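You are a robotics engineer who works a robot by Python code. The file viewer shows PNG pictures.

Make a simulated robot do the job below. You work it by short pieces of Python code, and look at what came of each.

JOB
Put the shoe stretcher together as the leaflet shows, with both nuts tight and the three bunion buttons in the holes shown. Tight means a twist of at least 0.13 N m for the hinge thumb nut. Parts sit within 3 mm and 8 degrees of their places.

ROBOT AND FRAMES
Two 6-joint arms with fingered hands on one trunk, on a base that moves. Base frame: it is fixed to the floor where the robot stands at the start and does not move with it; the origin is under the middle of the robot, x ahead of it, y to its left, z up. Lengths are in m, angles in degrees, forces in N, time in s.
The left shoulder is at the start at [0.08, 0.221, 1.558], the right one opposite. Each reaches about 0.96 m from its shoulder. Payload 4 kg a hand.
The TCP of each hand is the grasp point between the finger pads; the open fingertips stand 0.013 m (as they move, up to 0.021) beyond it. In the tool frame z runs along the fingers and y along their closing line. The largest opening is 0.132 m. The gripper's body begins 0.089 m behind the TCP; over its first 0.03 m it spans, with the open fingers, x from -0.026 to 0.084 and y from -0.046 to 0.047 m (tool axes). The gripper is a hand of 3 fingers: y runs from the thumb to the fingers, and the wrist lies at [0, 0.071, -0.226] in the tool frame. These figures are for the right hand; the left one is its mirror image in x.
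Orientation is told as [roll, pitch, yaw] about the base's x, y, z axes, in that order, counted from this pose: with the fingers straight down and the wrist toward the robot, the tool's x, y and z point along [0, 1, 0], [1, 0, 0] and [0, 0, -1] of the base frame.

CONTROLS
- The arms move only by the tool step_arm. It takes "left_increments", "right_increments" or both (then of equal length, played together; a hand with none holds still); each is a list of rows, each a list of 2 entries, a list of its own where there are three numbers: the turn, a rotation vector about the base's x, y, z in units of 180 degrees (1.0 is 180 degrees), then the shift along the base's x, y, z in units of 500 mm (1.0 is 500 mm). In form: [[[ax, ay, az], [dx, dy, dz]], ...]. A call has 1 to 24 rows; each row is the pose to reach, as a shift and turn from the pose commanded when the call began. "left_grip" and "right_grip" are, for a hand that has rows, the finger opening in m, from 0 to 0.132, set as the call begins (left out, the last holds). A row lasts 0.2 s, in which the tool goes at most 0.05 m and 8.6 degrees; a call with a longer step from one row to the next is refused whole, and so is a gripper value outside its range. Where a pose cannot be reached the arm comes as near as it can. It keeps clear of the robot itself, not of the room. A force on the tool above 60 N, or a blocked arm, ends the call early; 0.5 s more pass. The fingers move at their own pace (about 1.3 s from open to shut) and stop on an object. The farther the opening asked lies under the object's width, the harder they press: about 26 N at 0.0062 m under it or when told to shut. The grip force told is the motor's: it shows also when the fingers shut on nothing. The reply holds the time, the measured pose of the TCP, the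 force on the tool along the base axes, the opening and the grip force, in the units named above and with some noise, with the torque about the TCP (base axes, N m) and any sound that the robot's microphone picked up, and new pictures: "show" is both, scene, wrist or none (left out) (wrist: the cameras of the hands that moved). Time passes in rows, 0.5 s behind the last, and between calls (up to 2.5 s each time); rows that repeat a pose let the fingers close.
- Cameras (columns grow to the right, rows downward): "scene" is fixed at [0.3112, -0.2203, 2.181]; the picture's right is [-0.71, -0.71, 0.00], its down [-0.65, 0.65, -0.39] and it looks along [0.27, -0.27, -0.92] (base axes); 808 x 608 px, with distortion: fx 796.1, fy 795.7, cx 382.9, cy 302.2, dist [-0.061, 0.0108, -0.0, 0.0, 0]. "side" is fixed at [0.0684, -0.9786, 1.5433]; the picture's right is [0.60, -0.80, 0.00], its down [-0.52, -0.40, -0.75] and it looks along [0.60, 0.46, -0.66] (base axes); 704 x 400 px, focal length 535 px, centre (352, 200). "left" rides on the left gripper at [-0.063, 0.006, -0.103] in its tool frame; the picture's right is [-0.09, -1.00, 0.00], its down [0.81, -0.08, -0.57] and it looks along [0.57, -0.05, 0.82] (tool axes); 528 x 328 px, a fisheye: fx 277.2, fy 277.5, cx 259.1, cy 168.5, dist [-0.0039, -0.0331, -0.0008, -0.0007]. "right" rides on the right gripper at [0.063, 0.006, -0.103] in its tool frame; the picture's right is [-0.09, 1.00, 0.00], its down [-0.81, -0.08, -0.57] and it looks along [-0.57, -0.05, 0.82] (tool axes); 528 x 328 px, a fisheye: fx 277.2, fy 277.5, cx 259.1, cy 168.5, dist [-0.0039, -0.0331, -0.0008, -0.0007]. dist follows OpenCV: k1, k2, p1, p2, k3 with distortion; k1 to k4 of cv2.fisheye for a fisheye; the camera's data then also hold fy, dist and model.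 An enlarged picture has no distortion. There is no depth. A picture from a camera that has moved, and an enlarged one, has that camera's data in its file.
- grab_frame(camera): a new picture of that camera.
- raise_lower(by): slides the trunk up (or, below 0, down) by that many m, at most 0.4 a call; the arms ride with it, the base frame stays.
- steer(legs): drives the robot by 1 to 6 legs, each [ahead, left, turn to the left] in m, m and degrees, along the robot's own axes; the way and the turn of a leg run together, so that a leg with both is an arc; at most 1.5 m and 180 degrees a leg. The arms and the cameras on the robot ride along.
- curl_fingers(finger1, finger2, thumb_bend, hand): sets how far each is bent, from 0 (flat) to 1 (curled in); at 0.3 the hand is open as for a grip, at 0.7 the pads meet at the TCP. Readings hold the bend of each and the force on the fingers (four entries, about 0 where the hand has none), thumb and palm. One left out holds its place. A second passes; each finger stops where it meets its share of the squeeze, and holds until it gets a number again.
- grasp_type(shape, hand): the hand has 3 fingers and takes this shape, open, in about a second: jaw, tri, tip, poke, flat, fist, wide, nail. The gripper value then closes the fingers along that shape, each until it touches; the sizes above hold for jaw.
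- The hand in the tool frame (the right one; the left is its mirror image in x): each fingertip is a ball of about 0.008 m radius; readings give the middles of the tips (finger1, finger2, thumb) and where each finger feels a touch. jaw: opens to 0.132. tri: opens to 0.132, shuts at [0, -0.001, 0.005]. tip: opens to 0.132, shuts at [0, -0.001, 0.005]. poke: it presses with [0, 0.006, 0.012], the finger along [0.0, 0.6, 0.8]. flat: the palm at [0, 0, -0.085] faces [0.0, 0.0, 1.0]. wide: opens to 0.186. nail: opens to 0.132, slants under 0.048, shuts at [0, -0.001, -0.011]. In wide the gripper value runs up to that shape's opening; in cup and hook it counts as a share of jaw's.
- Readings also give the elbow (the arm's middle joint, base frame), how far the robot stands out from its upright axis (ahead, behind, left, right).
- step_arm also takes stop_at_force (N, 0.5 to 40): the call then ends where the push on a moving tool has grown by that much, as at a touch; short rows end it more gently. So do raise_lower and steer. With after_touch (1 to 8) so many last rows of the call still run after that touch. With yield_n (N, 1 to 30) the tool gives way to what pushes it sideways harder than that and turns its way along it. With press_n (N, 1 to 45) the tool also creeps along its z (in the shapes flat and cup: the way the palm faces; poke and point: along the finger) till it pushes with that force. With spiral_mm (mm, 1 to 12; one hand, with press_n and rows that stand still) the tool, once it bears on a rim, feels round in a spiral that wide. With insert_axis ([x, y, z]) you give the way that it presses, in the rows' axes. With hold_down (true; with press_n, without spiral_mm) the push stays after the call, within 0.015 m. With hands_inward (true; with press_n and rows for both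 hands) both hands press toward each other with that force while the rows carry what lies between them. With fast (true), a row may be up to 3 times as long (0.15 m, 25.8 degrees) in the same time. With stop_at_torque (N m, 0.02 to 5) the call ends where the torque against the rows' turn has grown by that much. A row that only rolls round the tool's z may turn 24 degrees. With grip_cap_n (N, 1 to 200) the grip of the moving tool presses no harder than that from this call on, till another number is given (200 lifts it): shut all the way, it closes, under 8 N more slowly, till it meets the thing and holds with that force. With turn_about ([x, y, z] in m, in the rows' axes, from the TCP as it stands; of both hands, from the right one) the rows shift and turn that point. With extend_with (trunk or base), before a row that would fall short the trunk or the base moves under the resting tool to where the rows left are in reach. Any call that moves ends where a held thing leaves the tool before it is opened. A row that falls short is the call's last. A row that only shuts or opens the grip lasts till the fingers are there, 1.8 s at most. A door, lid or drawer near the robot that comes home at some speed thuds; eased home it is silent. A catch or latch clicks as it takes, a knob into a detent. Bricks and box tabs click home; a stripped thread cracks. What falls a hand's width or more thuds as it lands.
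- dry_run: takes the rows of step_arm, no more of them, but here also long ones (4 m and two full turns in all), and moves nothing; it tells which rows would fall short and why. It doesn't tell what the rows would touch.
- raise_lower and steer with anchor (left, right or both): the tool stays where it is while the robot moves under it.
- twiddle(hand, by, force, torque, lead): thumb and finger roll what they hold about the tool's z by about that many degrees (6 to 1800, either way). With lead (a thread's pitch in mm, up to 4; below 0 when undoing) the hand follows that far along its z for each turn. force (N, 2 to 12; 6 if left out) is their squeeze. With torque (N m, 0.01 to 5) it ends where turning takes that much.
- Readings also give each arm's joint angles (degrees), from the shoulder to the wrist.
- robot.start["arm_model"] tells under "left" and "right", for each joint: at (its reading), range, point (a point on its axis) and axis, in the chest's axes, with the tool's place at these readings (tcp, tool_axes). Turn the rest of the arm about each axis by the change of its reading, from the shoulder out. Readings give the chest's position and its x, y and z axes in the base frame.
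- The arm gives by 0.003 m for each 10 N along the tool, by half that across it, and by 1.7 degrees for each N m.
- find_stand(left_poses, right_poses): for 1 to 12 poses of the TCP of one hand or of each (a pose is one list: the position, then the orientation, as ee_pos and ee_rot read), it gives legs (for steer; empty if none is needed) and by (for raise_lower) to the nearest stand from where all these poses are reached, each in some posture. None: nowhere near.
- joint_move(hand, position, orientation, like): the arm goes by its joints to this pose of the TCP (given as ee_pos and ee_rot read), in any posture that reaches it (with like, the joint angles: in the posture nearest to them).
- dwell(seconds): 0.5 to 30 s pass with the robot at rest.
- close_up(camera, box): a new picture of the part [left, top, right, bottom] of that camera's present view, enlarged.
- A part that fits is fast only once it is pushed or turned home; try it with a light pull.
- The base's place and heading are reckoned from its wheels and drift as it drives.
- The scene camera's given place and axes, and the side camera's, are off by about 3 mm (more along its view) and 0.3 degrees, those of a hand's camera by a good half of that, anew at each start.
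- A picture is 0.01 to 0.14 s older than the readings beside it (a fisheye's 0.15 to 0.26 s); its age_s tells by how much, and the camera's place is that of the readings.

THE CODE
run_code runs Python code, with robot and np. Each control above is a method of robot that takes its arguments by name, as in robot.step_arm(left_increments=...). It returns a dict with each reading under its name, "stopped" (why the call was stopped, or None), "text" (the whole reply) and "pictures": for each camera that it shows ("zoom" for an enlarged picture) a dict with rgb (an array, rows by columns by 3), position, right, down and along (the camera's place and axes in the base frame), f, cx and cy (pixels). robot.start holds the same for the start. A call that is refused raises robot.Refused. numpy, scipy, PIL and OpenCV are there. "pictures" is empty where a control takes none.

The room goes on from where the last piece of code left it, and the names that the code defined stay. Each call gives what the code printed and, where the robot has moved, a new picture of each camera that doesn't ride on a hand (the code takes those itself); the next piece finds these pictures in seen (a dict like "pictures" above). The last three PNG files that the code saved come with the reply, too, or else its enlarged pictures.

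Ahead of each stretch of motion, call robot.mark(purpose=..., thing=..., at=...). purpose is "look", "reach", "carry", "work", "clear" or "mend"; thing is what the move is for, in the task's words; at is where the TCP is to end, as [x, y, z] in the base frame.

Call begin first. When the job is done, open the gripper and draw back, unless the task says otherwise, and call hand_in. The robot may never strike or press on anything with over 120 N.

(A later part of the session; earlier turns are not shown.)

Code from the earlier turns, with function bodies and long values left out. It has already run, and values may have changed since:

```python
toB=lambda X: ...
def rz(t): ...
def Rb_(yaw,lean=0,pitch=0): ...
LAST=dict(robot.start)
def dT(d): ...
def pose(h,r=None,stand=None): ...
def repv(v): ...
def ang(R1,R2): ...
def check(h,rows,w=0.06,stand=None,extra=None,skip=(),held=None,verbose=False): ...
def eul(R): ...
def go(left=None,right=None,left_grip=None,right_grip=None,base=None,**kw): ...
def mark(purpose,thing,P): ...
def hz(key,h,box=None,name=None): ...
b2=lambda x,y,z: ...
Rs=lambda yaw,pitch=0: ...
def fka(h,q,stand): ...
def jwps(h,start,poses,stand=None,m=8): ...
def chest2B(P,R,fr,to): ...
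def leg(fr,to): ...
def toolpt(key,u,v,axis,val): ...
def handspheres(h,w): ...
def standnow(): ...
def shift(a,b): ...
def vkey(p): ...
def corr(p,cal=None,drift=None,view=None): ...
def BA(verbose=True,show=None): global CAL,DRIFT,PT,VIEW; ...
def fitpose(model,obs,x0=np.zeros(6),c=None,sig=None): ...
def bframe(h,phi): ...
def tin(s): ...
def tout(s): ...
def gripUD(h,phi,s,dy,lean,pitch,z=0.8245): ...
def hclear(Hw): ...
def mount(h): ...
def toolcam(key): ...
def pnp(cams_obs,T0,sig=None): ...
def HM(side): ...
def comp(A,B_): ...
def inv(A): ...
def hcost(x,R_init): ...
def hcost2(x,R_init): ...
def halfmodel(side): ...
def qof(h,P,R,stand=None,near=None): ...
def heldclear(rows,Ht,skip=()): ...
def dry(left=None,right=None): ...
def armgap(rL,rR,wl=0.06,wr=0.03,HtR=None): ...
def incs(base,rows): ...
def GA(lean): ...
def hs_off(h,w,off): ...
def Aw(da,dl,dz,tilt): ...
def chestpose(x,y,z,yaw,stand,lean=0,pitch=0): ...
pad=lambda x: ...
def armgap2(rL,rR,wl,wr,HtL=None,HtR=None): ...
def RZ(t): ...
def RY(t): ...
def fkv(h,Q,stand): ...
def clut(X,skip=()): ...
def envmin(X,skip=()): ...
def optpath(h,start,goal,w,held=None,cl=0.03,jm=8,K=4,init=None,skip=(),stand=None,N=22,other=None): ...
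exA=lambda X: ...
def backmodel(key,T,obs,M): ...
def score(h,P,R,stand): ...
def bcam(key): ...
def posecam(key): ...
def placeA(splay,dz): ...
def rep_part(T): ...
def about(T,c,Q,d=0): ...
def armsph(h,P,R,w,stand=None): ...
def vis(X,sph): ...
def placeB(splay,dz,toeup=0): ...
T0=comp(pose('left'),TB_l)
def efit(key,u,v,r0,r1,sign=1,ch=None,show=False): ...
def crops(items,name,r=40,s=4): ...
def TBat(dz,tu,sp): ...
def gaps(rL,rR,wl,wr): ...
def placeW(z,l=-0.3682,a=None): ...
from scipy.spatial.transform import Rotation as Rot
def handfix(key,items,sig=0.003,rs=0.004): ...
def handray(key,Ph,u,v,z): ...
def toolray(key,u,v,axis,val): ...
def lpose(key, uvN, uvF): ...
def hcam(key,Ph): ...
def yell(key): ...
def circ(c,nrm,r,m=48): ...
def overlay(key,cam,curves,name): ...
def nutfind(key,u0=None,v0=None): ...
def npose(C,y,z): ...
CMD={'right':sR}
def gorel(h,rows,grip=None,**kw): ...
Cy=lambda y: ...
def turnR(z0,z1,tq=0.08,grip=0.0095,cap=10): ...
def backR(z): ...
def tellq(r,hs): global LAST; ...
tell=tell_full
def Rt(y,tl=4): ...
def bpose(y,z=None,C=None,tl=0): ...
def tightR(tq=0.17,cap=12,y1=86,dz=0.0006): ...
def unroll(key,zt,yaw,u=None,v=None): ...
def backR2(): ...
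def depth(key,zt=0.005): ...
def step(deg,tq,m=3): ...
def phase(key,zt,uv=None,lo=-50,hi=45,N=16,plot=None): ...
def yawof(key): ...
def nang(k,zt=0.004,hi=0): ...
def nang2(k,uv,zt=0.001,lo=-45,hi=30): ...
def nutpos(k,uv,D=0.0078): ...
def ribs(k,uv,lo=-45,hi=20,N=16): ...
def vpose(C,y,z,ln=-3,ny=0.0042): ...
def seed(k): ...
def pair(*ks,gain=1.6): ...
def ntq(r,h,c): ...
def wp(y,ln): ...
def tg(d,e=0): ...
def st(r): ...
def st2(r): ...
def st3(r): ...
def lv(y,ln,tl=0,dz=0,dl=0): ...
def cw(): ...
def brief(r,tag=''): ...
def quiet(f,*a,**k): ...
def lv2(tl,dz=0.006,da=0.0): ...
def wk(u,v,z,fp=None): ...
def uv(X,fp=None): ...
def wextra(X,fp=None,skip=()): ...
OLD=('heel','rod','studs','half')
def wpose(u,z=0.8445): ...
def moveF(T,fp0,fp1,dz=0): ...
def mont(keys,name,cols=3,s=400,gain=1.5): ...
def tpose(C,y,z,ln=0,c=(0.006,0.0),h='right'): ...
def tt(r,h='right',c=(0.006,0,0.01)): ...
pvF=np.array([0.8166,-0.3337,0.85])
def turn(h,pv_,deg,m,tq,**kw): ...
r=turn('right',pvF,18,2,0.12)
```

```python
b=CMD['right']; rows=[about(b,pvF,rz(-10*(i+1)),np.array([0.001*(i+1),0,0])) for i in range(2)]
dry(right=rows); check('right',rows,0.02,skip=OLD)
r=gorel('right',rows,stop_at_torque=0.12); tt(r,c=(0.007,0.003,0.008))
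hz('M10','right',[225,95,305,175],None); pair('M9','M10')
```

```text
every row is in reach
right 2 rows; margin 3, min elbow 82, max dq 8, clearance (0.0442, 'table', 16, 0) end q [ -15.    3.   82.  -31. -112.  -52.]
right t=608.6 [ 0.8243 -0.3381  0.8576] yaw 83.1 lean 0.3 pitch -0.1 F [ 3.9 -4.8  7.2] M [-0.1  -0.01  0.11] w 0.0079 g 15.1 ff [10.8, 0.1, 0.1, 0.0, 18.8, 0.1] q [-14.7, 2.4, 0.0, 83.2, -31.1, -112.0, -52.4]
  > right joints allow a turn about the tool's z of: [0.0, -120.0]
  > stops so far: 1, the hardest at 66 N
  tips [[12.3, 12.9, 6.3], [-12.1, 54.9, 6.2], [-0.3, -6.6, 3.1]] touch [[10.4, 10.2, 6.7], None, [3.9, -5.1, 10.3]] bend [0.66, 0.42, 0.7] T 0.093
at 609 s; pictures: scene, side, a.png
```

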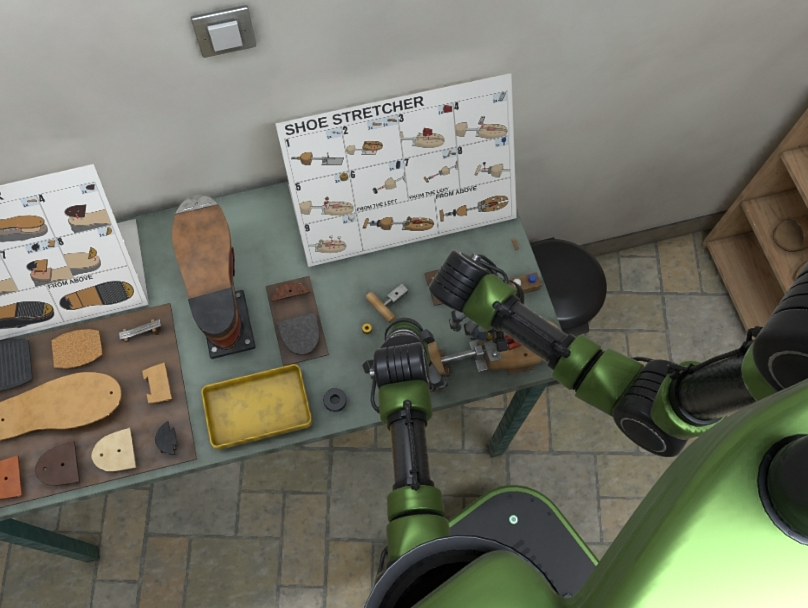

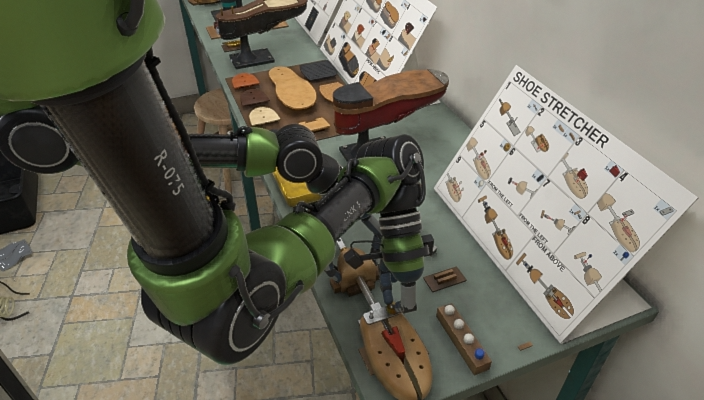

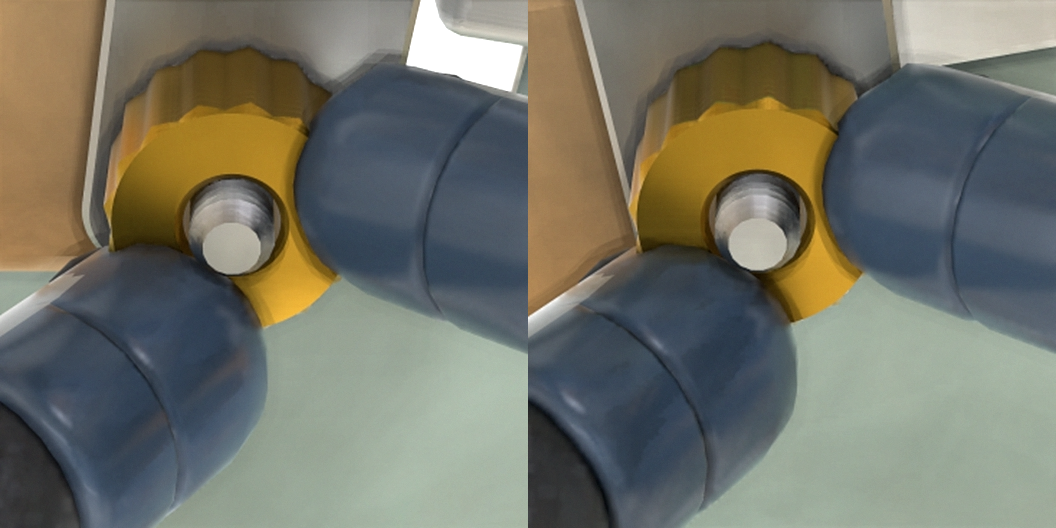

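```python
def tavg(h,c,k=6):
    T=[];Fs=[]
    for i in range(k):
        r=robot.dwell(seconds=0.5); LAST.update(r); T.append(ntq(r,h,c)); Fs.append(toB(r[h+'_force']))
    print('T',np.round(T,3),'mean %.3f'%np.mean(T),'F',np.mean(Fs,0).round(1),r[h+'_finger forces']); return np.mean(T)
tavg('right',(0.007,0.003,0.008),6)
hz('M11','left',[225,225,305,305],'j1.png'); hz('M12','left',None,'j2.png')
```

```text
T [0.065 0.105 0.079 0.077 0.093 0.129] mean 0.091 F [ 4.3 -4.6  6.3] [10.7, 0.0, 0.0, 0.1, 18.8, 0.0]
at 612 s; pictures: scene, side, j1.png, j2.png
```

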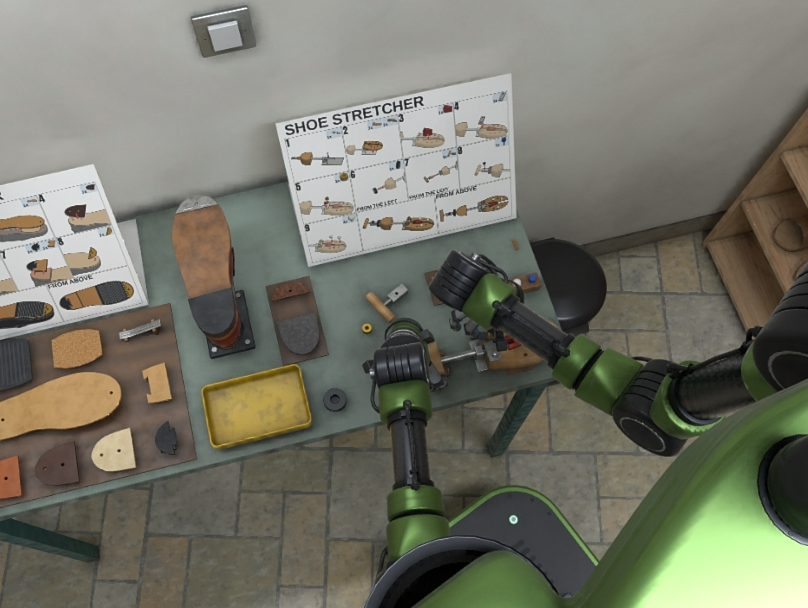

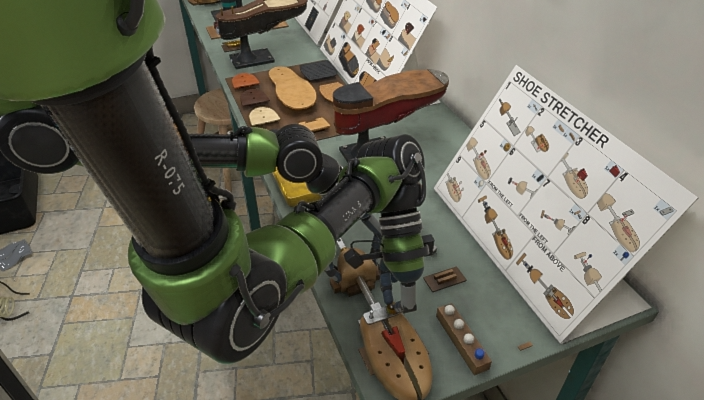

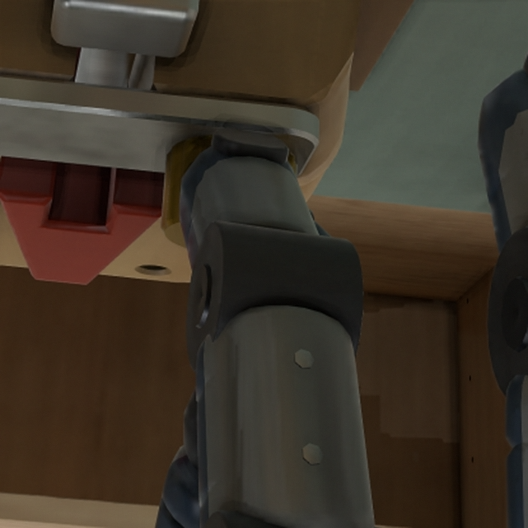

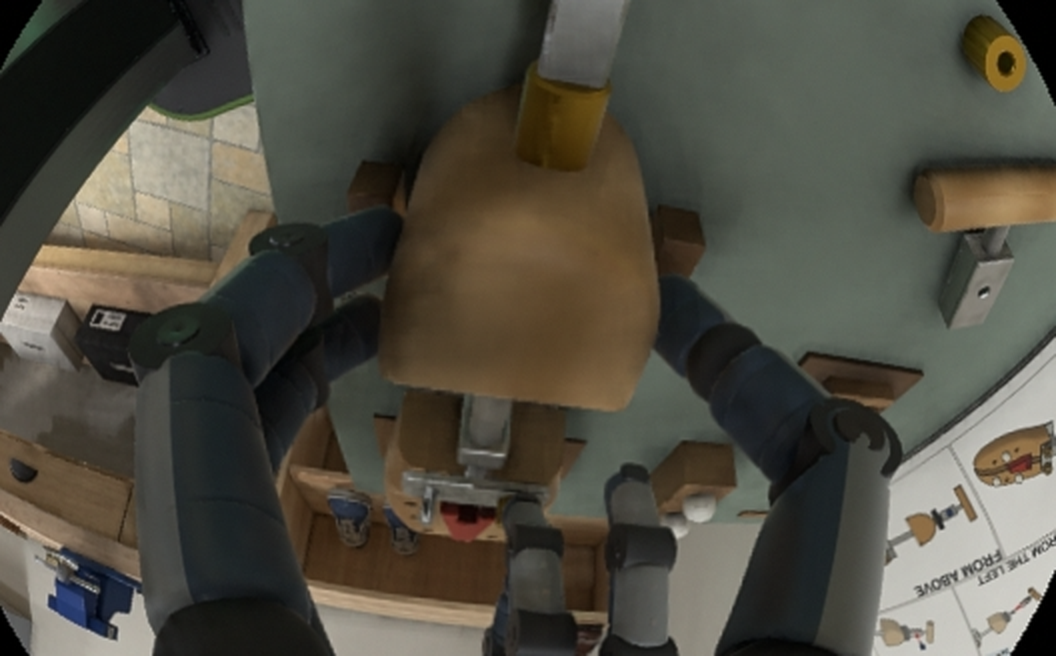

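```python
r=tell(robot.curl_fingers(finger1=0.62,thumb_bend=0.625,hand='right'),['right']); tt(r)
hz('M13','right',[225,95,305,175],None); u=seed('M13'); ribs('M13',u); c=nutpos('M13',u,0.0080); P,R=pose('right'); CN_=P+R@c; print(CN_)
pair('M10','M13')
```

```text
right t=612.8 [ 0.8242 -0.3363  0.8572] yaw 82.8 lean 0.1 pitch 0.2 F [-0.  -0.4  0.6] M [-0.   -0.04 -0.04] w 0.03 g 0.2 ff [0.0, 0.0, 0.1, 0.0, 0.0, 0.1] q [-14.8, 2.4, 0.0, 82.9, -30.5, -112.0, -52.1]
  > stops so far: 1, the hardest at 66 N
  tips [[11.9, 20.9, 6.0], [-12.1, 54.9, 6.2], [-0.1, -22.8, 3.4]] touch [] bend [0.62, 0.42, 0.62] T -0.042
M13 [7.  0.1 4.5] rib 4.8 amp 0.21 res 0.02
[ 0.8173 -0.3353  0.8527]
at 613 s; pictures: scene, side, a.png
```

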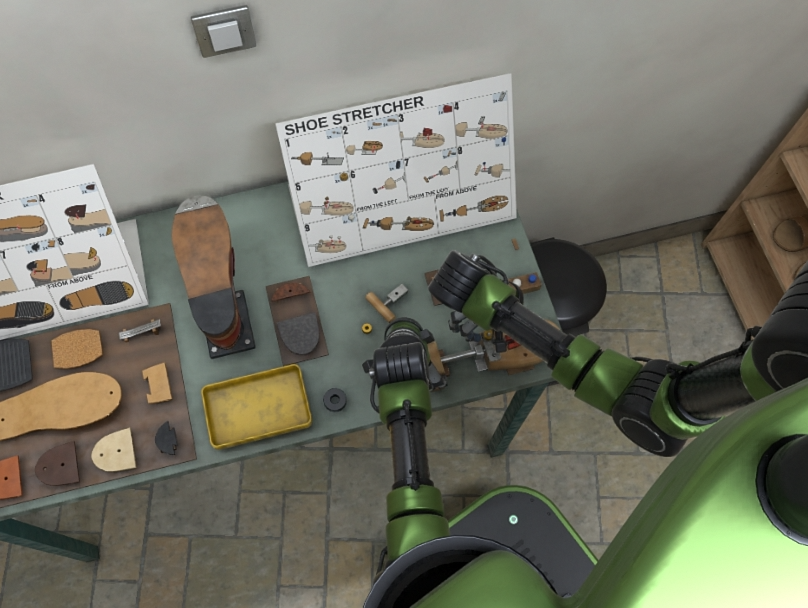

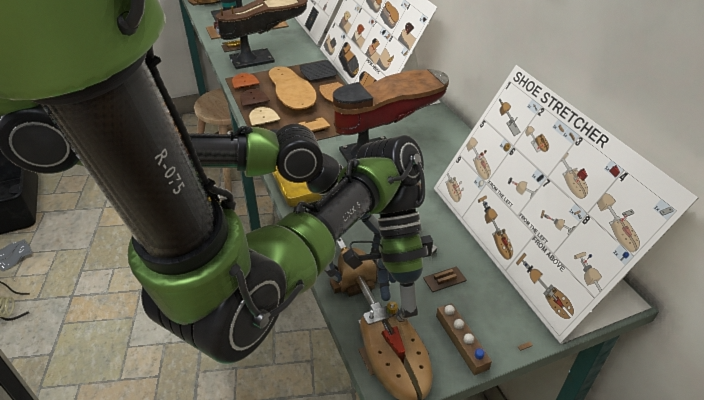

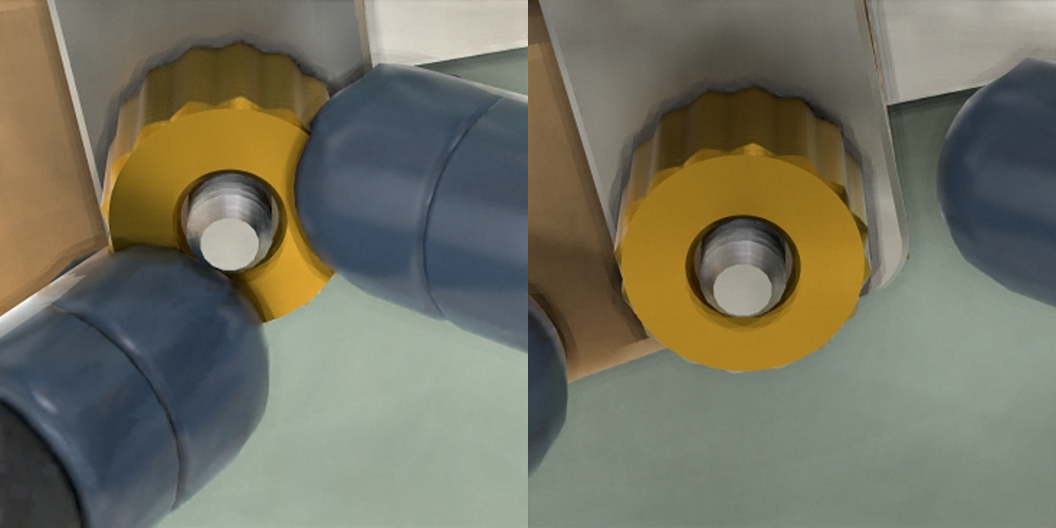

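```python
CMD['right']=pose('right'); 
def Cy2(y): return np.array([np.interp(y,[83,194],[0.8173,0.8157]),np.interp(y,[83,194],[-0.3353,-0.3356])])
rows=[tpose(Cy2(y),y,z,c=(0.0062,0)) for y,z in ((95,0.8575),(114,0.8578),(135,0.8575),(153,0.857),(163,0.8563))]
mark('work','hinge thumb nut (far stud)',rows[-1][0])
r=gorel('right',rows); T0=[ntq(r,'right',(0.007,0.003,0.008))]
hz('N1','right',[225,95,305,175],None); u=seed('N1'); ribs('N1',u); c=nutpos('N1',u,0.0080)
if abs(c[0]-0.0062)<0.0013 and abs(c[1])<0.0025:
    r=tell(robot.curl_fingers(finger1=0.725,thumb_bend=0.735,hand='right'),['right']); tt(r,c=(0.007,0.003,0.008))
    hz('N2','right',[225,95,305,175],None); pair('N1','N2')
print(T0)
```

```text
Traceback (most recent call last):
  File "code324", line 5, in <module>
    r=gorel('right',rows); T0=[ntq(r,'right',(0.007,0.003,0.008))]
  File "code158", line 3, in gorel
    r=go(**{h:rows,h+'_grip':grip},base={h:CMD[h]},**kw)
  File "code28", line 81, in go
    r=robot.step_arm(**a,**kw); b={h:rows[h][min(i+sz,n)-1] for h in rows}
Refused: row 2 steps farther than a row can; nothing moved
at 613 s; pictures: scene, side
```

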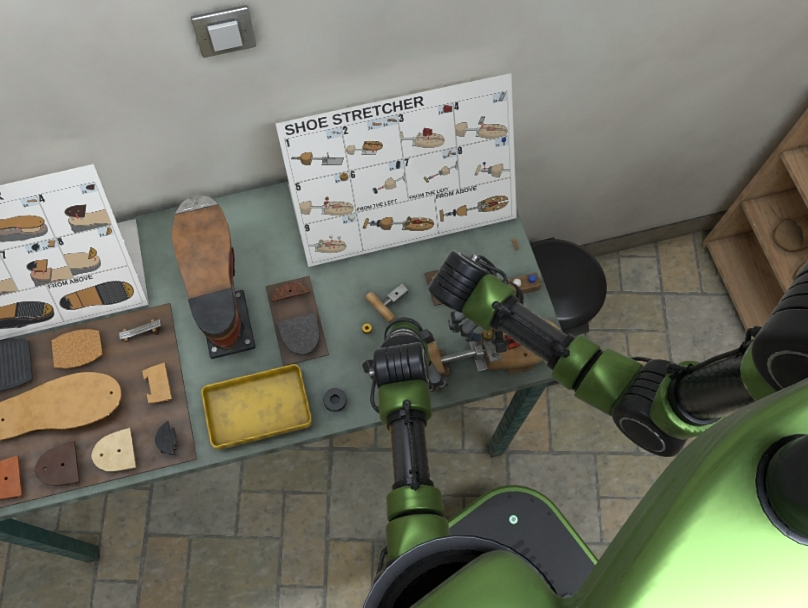

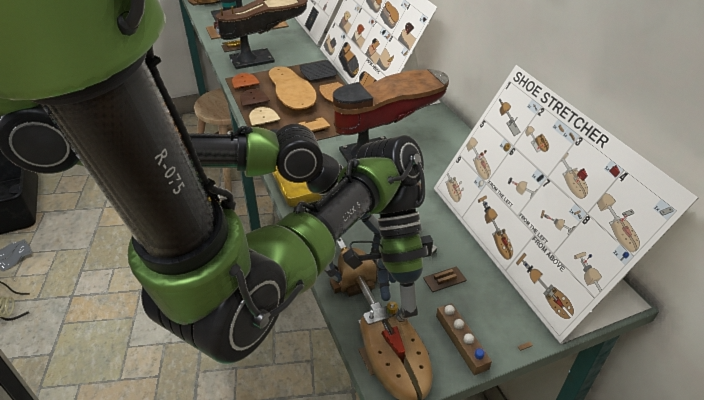

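```python
rows=[tpose(Cy2(y),y,z,c=(0.0062,0)) for y,z in ((91,0.8574),(104,0.8577),(117,0.8577),(130,0.8575),(143,0.8572),(155,0.8568),(163,0.8563))]
r=gorel('right',rows); T0=[ntq(r,'right',(0.007,0.003,0.008))]
hz('N1','right',[225,95,305,175],None); u=seed('N1'); ribs('N1',u); c=nutpos('N1',u,0.0080)
if abs(c[0]-0.0062)<0.0013 and abs(c[1])<0.0025:
    r=tell(robot.curl_fingers(finger1=0.725,thumb_bend=0.735,hand='right'),['right']); tt(r,c=(0.007,0.003,0.008))
    hz('N2','right',[225,95,305,175],None); pair('N1','N2')
print(T0)
```

```text
right t=614.8 [ 0.8187 -0.3283  0.8566] yaw 163.2 lean -0.1 pitch -0.0 F [1.1 2.1 1.6] M [-0.02  0.01 -0.05] w 0.0291 g 1.0 ff [2.4, 0.1, 0.0, 0.0, 0.0, 0.1] q [-17.3, -11.5, 0.0, 97.2, -35.6, -64.7, -115.3]
  > right joints allow a turn about the tool's z of: [80.0, -40.0]
  > stops so far: 1, the hardest at 66 N
N1 [6.9 0.9 4.7] rib 6.1 amp 0.38 res 0.08
right t=616.2 [ 0.8193 -0.3263  0.8579] yaw 163.2 lean -0.4 pitch -0.4 F [6.1 5.4 2.5] M [ 0.05 -0.04  0.03] w 0.0056 g 7.5 ff [2.9, 0.0, 0.1, 0.1, 11.8, 0.0] q [-17.4, -11.5, 0.0, 97.4, -35.7, -64.5, -115.1]
  > stops so far: 1, the hardest at 66 N
  tips [[12.7, 13.3, 6.8], [-12.1, 54.9, 6.2], [-0.1, -1.5, -0.5]] touch [[11.3, 9.7, 6.3], None, [3.5, -3.2, 8.9]] bend [0.66, 0.42, 0.78] T 0.021
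[-0.04574865907458184]
at 616 s; pictures: scene, side, a.png
```

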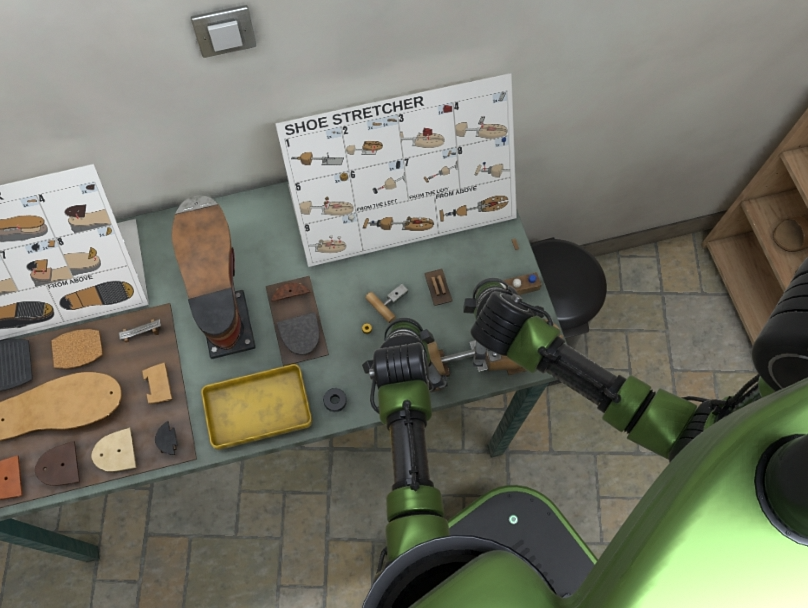

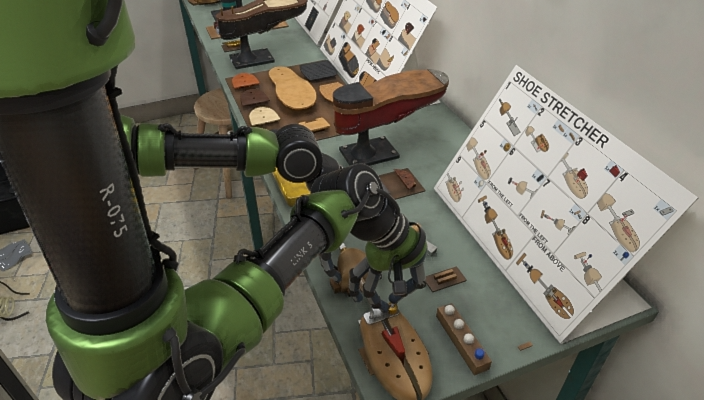

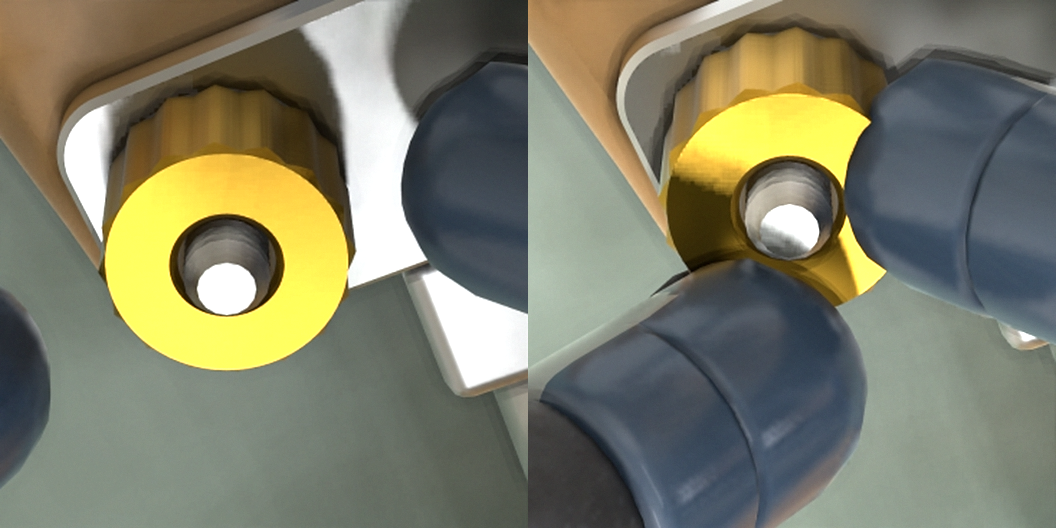

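```python
r=tell(robot.curl_fingers(finger1=0.725,hand='right'),['right']); tt(r,c=(0.008,0.003,0.008))
hz('N3','right',[225,95,305,175],None); pair('N2','N3')
```

```text
right t=617.4 [ 0.8163 -0.3256  0.8596] yaw 163.0 lean -0.4 pitch -0.0 F [-5.2 10.3  9.3] M [0.05 0.07 0.  ] w 0.0036 g 9.4 ff [6.6, 0.0, 0.0, 0.1, 12.7, 0.1] q [-17.6, -11.5, 0.0, 97.6, -35.3, -65.1, -115.2]
  > stops so far: 1, the hardest at 66 N
  tips [[11.7, 7.7, 4.1], [-12.1, 54.9, 6.2], [-0.3, -7.7, 1.1]] touch [[9.2, 6.3, 10.6], None, [3.3, -6.7, 9.3]] bend [0.7, 0.42, 0.76] T 0.089
at 617 s; pictures: scene, side, a.png
```

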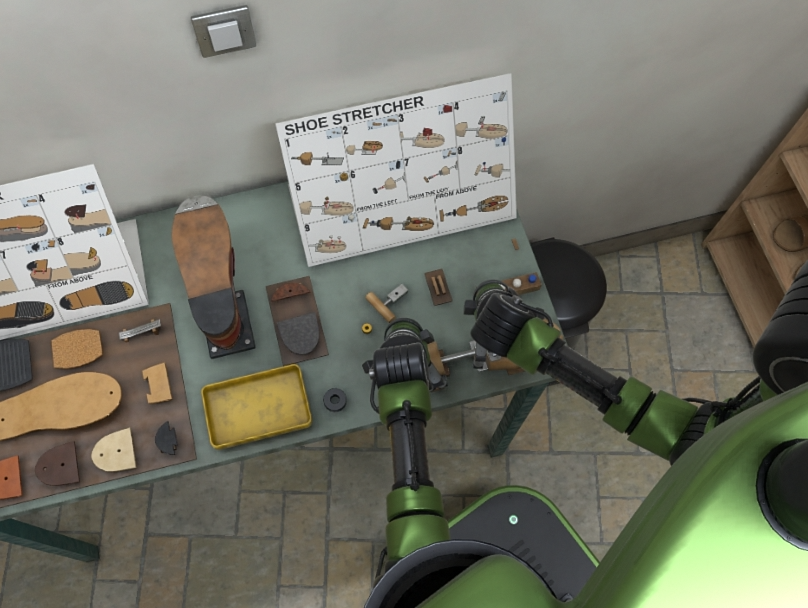

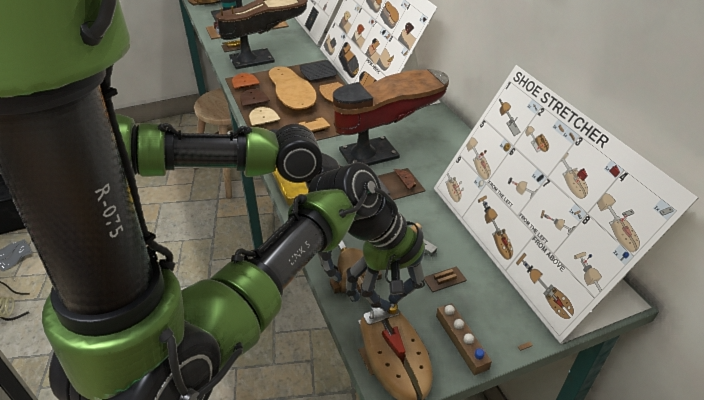

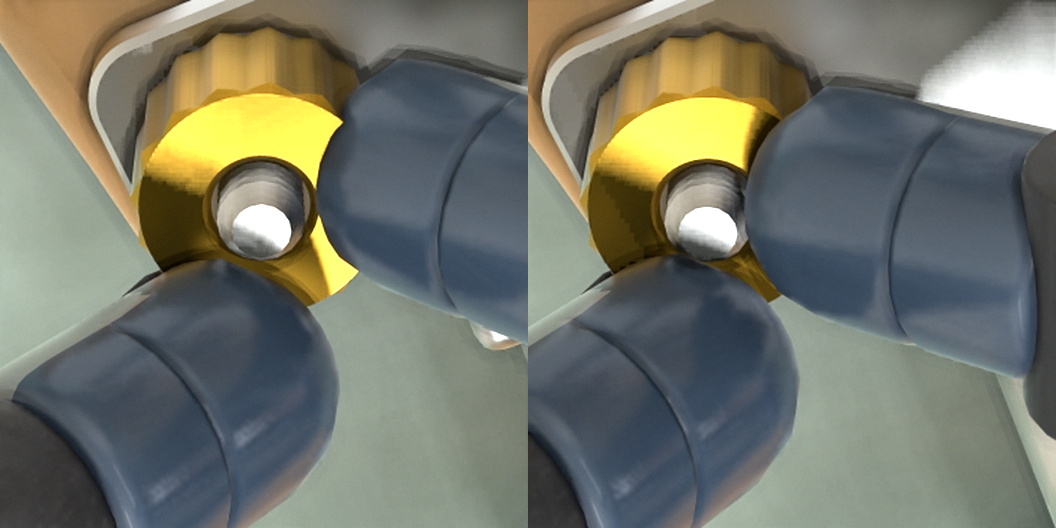

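```python
mark('mend','hinge thumb nut (far stud)',CMD['right'][0])
r=tell(robot.curl_fingers(finger1=0.63,thumb_bend=0.635,hand='right'),['right']); tt(r)
hz('N4','right',[225,95,305,175],None); u=seed('N4'); ribs('N4',u); c=nutpos('N4',u,0.0080); pair('N1','N4')
```

```text
right t=618.8 [ 0.8166 -0.3292  0.8569] yaw 162.9 lean -0.1 pitch 0.1 F [-0.1  0.3  3.5] M [-0.07  0.1  -0.04] w 0.027 g 0.1 ff [0.0, 0.1, 0.0, 0.0, 0.1, 0.1] q [-17.3, -11.6, 0.0, 97.4, -35.6, -64.9, -115.3]
  > stops so far: 1, the hardest at 66 N
  tips [[12.0, 16.6, 6.8], [-12.1, 54.9, 6.2], [0.1, -22.4, 4.7]] touch [] bend [0.64, 0.42, 0.62] T -0.039
N4 [6.4 0.1 4.5] rib 19.4 amp 0.33 res 0.06
at 619 s; pictures: scene, side, a.png
```

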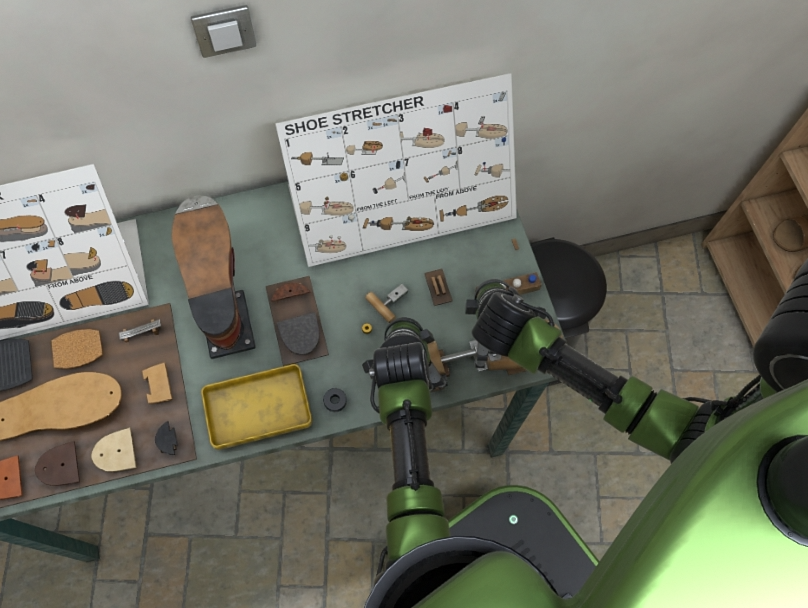

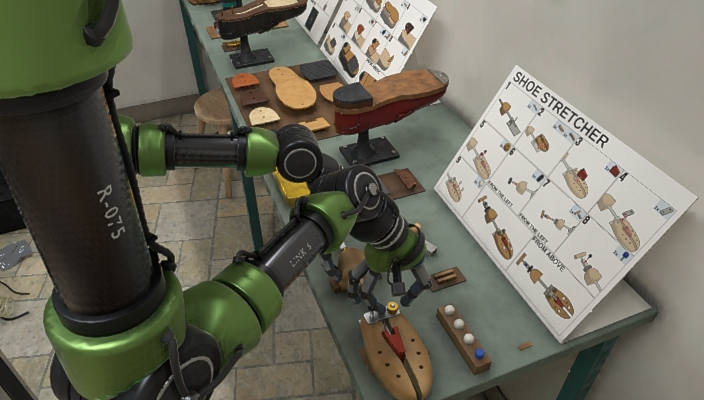

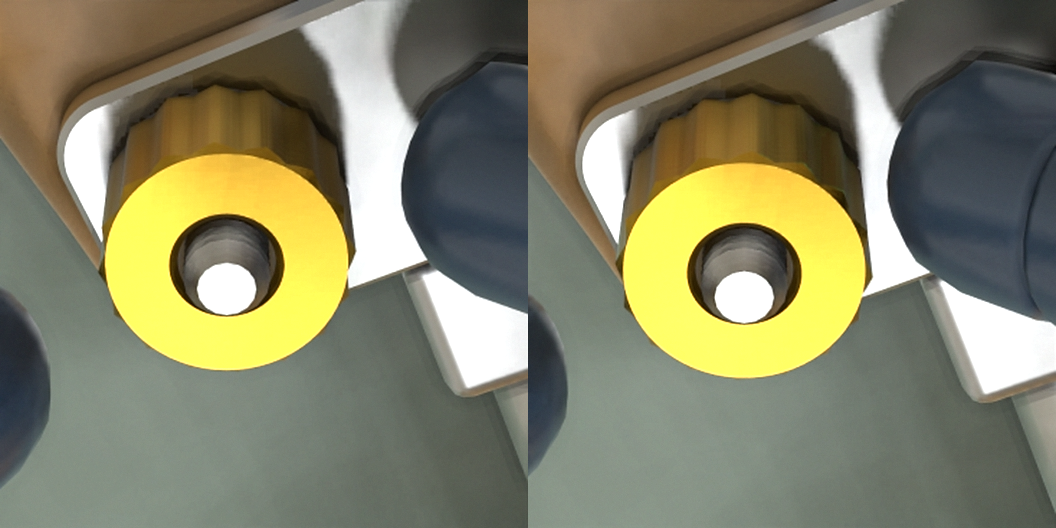

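```python
def Rp(y,p=-5):
    Rr=Rb_(y); return Rot.from_rotvec(Rr[:,0]*np.radians(p)).as_matrix()@Rr
def tpose2(C,y,z,c=(0.0055,0.0),p=-5):
    Rr=Rp(y,p); return np.r_[(np.r_[C[:2],0]-Rr@np.array([c[0],c[1],0.005]))[:2],z],Rr
P,R=pose('right'); CN_=P+R@c; print(CN_, CMD['right'][0]-P)
b=CMD['right']; offc=np.r_[(b[0]-P)[:2],0]
g=tpose2(CN_,163,0.8572,c=(0.0054,0.001)); g=(g[0]+offc*0.5,g[1]); print(g[0],b[0])
mark('work','hinge thumb nut (far stud)',g[0])
r=gorel('right',[g,g]); tt(r)
hz('N5','right',[225,95,305,175],None); u=seed('N5'); ribs('N5',u); c=nutpos('N5',u,0.0080)
if abs(c[0]-0.0054)<0.0011 and abs(c[1])<0.003 and toB(r['right_force'])[2]<1.5:
    r=tell(robot.curl_fingers(finger1=0.725,thumb_bend=0.735,hand='right'),['right']); tt(r,c=(0.007,0.003,0.008))
    hz('N6','right',[225,95,305,175],None); pair('N5','N6')
```

```text
[ 0.8146 -0.3352  0.8523] [ 0.0013 -0.0004 -0.0006]
[ 0.8182 -0.3307  0.8572] [ 0.818  -0.3296  0.8563]
right t=619.6 [ 0.8192 -0.3296  0.8567] yaw 163.0 lean -1.7 pitch 4.4 F [-0.5  0.5  0.5] M [-0.06  0.   -0.01] w 0.0285 g 0.1 ff [0.0, 0.1, 0.0, 0.1, 0.0, 0.1] q [-14.2, -10.2, 0.0, 96.9, -29.8, -66.0, -120.4]
  > right joints allow a turn about the tool's z of: [80.0, -30.0]
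  > stops so far: 1, the hardest at 66 N
  tips [[12.6, 21.3, 4.2], [-12.1, 54.9, 6.2], [0.7, -21.5, 5.5]] touch [] bend [0.62, 0.42, 0.63] T -0.006
N5 [5.9 0.8 4.2] rib 10.2 amp 0.18 res 0.11
right t=620.6 [ 0.8194 -0.3299  0.8588] yaw 163.1 lean -1.7 pitch 4.1 F [5.3 1.3 1.3] M [-0.01  0.03 -0.02] w 0.0137 g 11.7 ff [9.5, 0.1, 0.1, 0.0, 13.8, 0.0] q [-14.2, -10.1, 0.0, 96.9, -29.9, -65.9, -120.4]
  > stops so far: 1, the hardest at 66 N
  tips [[11.8, 16.0, 6.2], [-12.1, 54.9, 6.2], [-0.6, -9.8, 5.6]] touch [[10.8, 9.9, 7.1], None, [3.5, -6.3, 6.2]] bend [0.65, 0.42, 0.7] T -0.043
at 621 s; pictures: scene, side, a.png
```

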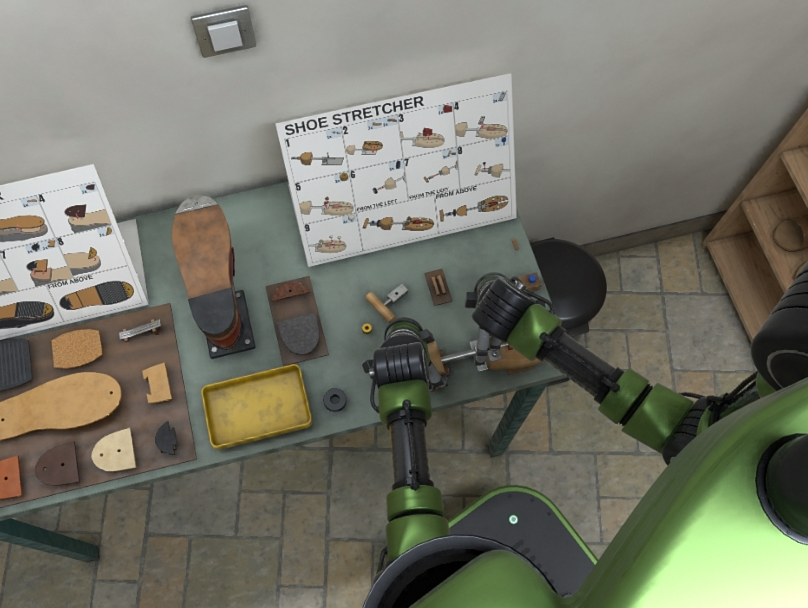

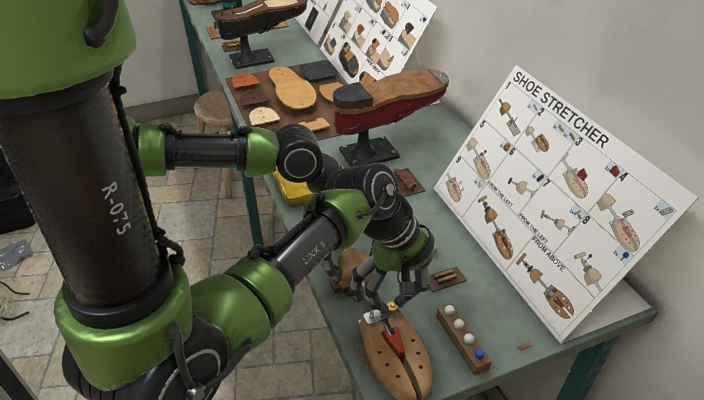

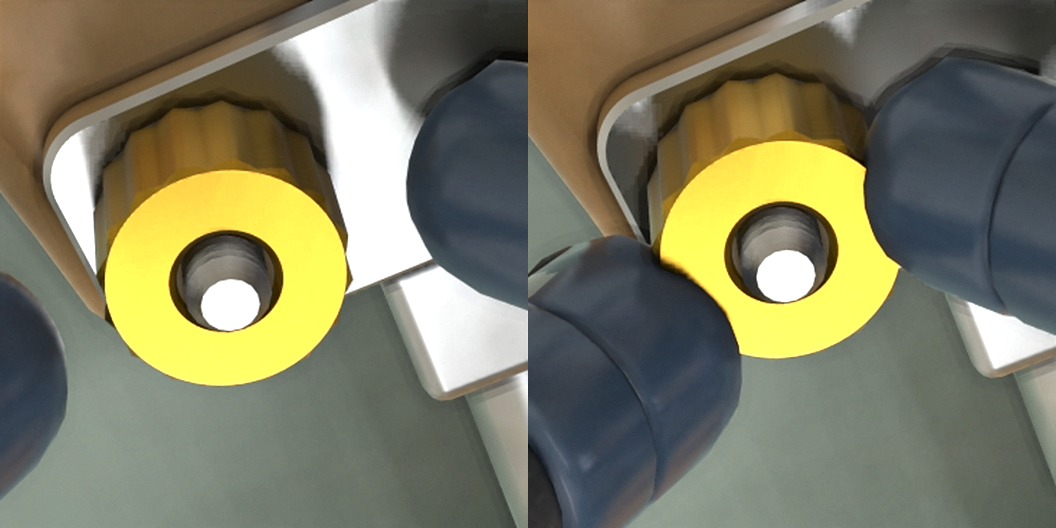

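```python
b=CMD['right']; pvF=b[0]+b[1]@np.array([0.0059,0.0008,0.005])
r=turn('right',pvF,21,3,0.2); tt(r,c=(0.007,0.003,0.008))
hz('N7','right',[225,95,305,175],None); pair('N6','N7')
```

```text
right t=621.7 [ 0.8217 -0.3308  0.8577] yaw 142.3 lean -2.9 pitch 3.6 F [ 6.8 -0.2 -0.2] M [ 0.03 -0.03  0.09] w 0.0131 g 14.1 ff [11.1, 0.1, 0.0, 0.0, 17.8, 0.1] q [-15.5, -7.4, 0.0, 94.4, -34.7, -78.1, -101.4]
  > right joints allow a turn about the tool's z of: [60.0, -50.0]
  > stops so far: 1, the hardest at 66 N
  tips [[12.3, 14.6, 6.6], [-12.1, 54.9, 6.2], [-0.4, -10.5, 4.8]] touch [[9.6, 10.1, 7.4], None, [3.2, -5.1, 6.1]] bend [0.65, 0.42, 0.7] T 0.066
at 622 s; pictures: scene, side, a.png
```

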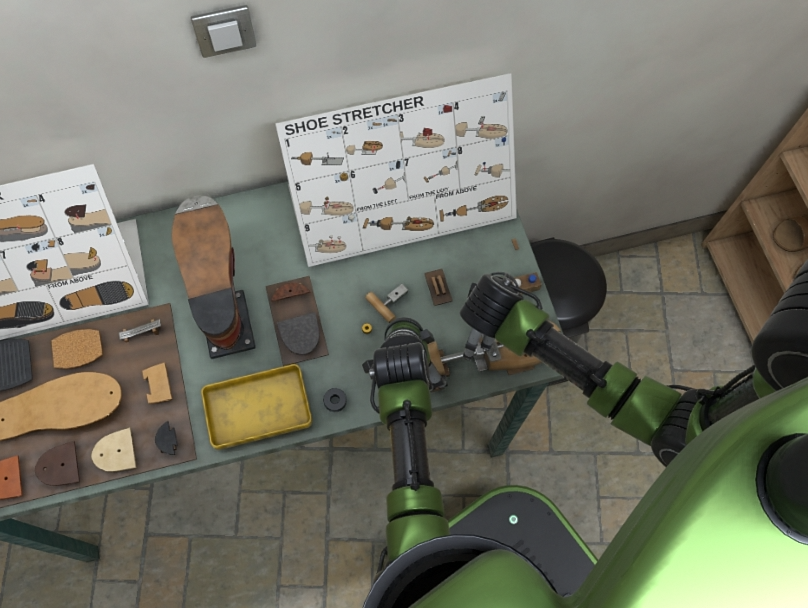

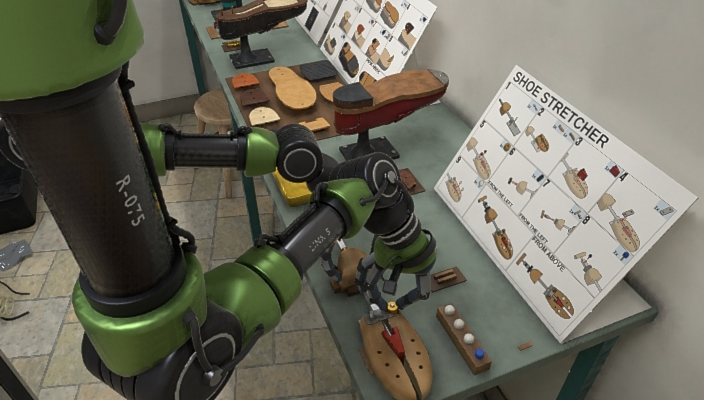

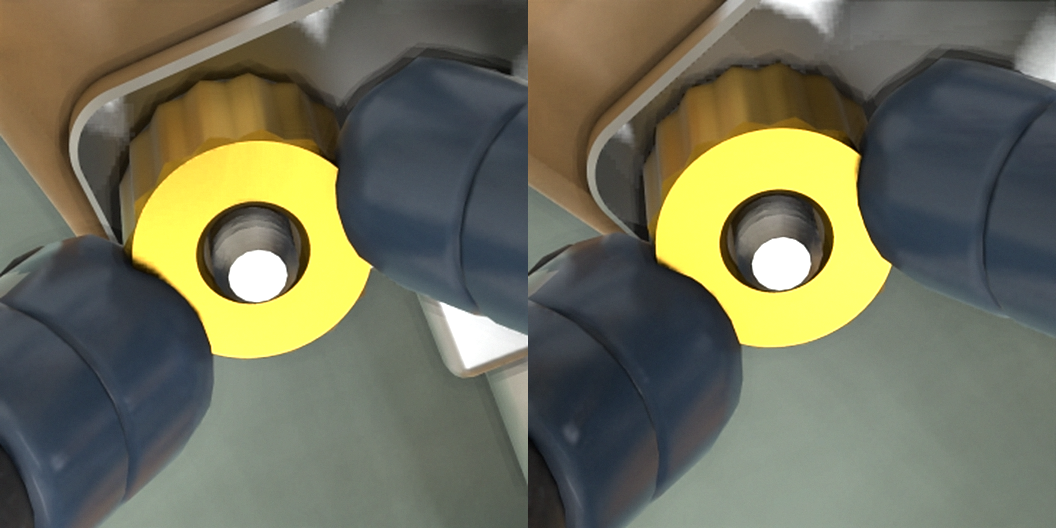

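```python
r=turn('right',pvF,14,2,0.15); tt(r,c=(0.007,0.003,0.008))
hz('N8','right',[225,95,305,175],None); pair('N7','N8')
```

```text
right t=622.6 [ 0.8231 -0.3326  0.8588] yaw 128.5 lean -4.1 pitch 2.4 F [5.1 0.1 4.8] M [-0.   -0.07  0.08] w 0.0068 g 10.0 ff [7.4, 0.0, 0.0, 0.0, 13.0, 0.1] q [-15.5, -5.7, 0.0, 92.9, -35.4, -86.0, -89.7]
  > right joints allow a turn about the tool's z of: [50.0, -70.0]
  > stops so far: 1, the hardest at 66 N
  tips [[11.9, 10.9, 5.4], [-12.1, 54.9, 6.2], [-0.7, -8.0, 3.7]] touch [[9.8, 8.5, 8.2], None, [3.3, -5.9, 9.7]] bend [0.68, 0.42, 0.7] T 0.073
at 623 s; pictures: scene, side, a.png
```

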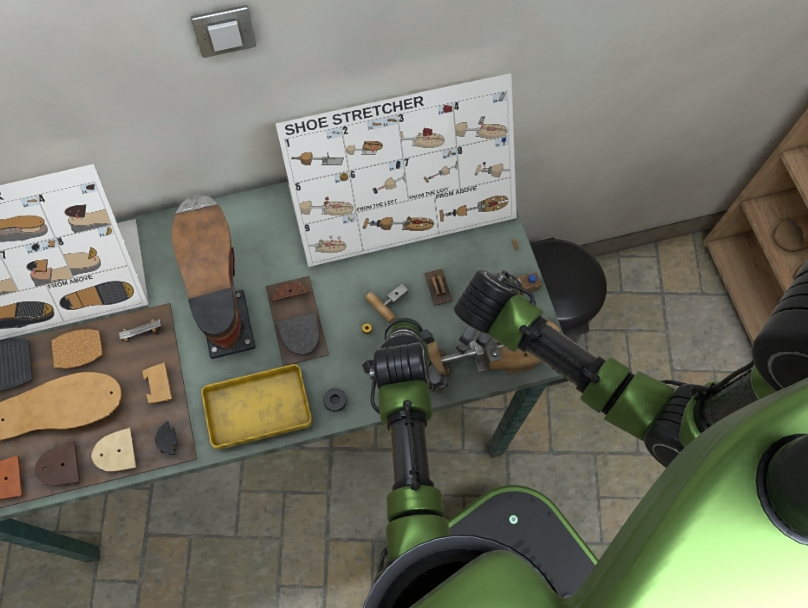

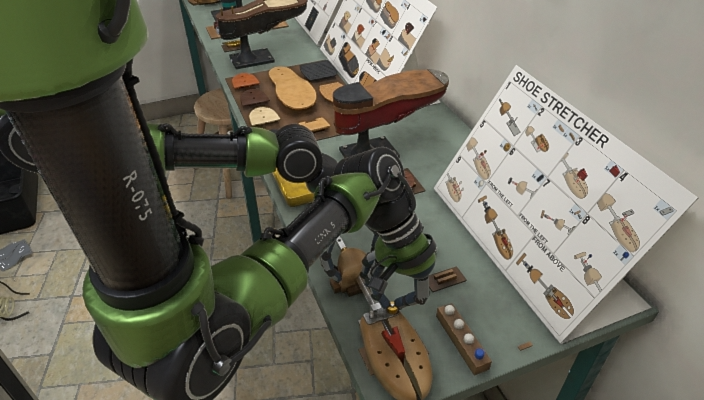

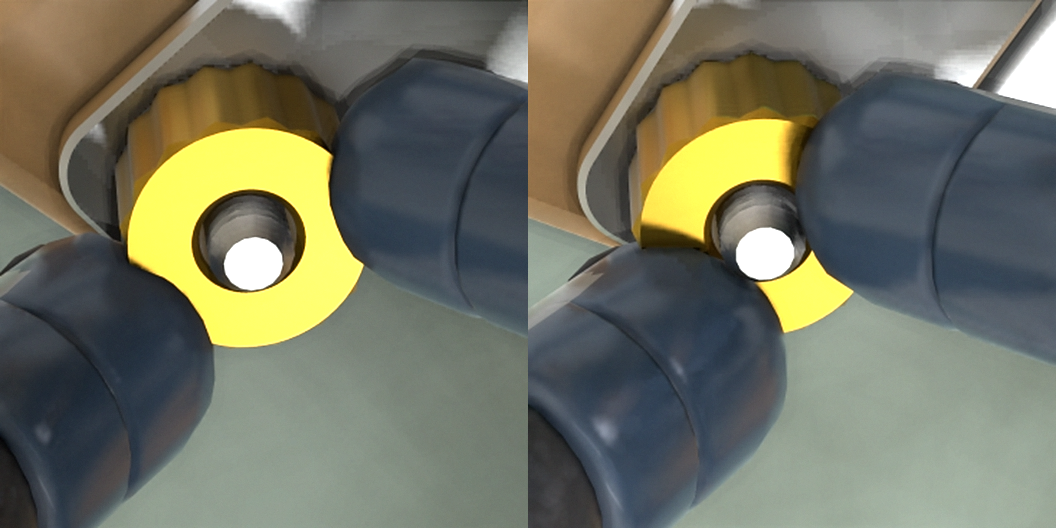

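```python
r=gorel('right',[CMD['right']],0.0,grip_cap_n=200); tt(r,c=(0.007,0.003,0.008))
hz('N9','right',[225,95,305,175],None); pair('N8','N9')
```

```text
right t=623.4 [ 0.8222 -0.331   0.8585] yaw 128.4 lean -4.0 pitch 2.5 F [ 3.9 -1.1  4.4] M [-0.01 -0.03  0.04] w 0.019 g 0.0 ff [2.4, 0.0, 0.0, 0.1, 6.7, 0.0] q [-15.5, -5.6, 0.0, 92.8, -35.4, -86.2, -89.7]
  > right joints allow a turn about the tool's z of: [50.0, -70.0]
  > stops so far: 1, the hardest at 66 N
  tips [[12.6, 11.9, 5.5], [-11.6, 46.7, 4.8], [-0.1, -9.6, 4.6]] touch [[10.0, 8.9, 7.8], None, [1.4, -6.5, 6.9]] bend [0.67, 0.46, 0.7] T 0.026
at 623 s; pictures: scene, side, a.png
```

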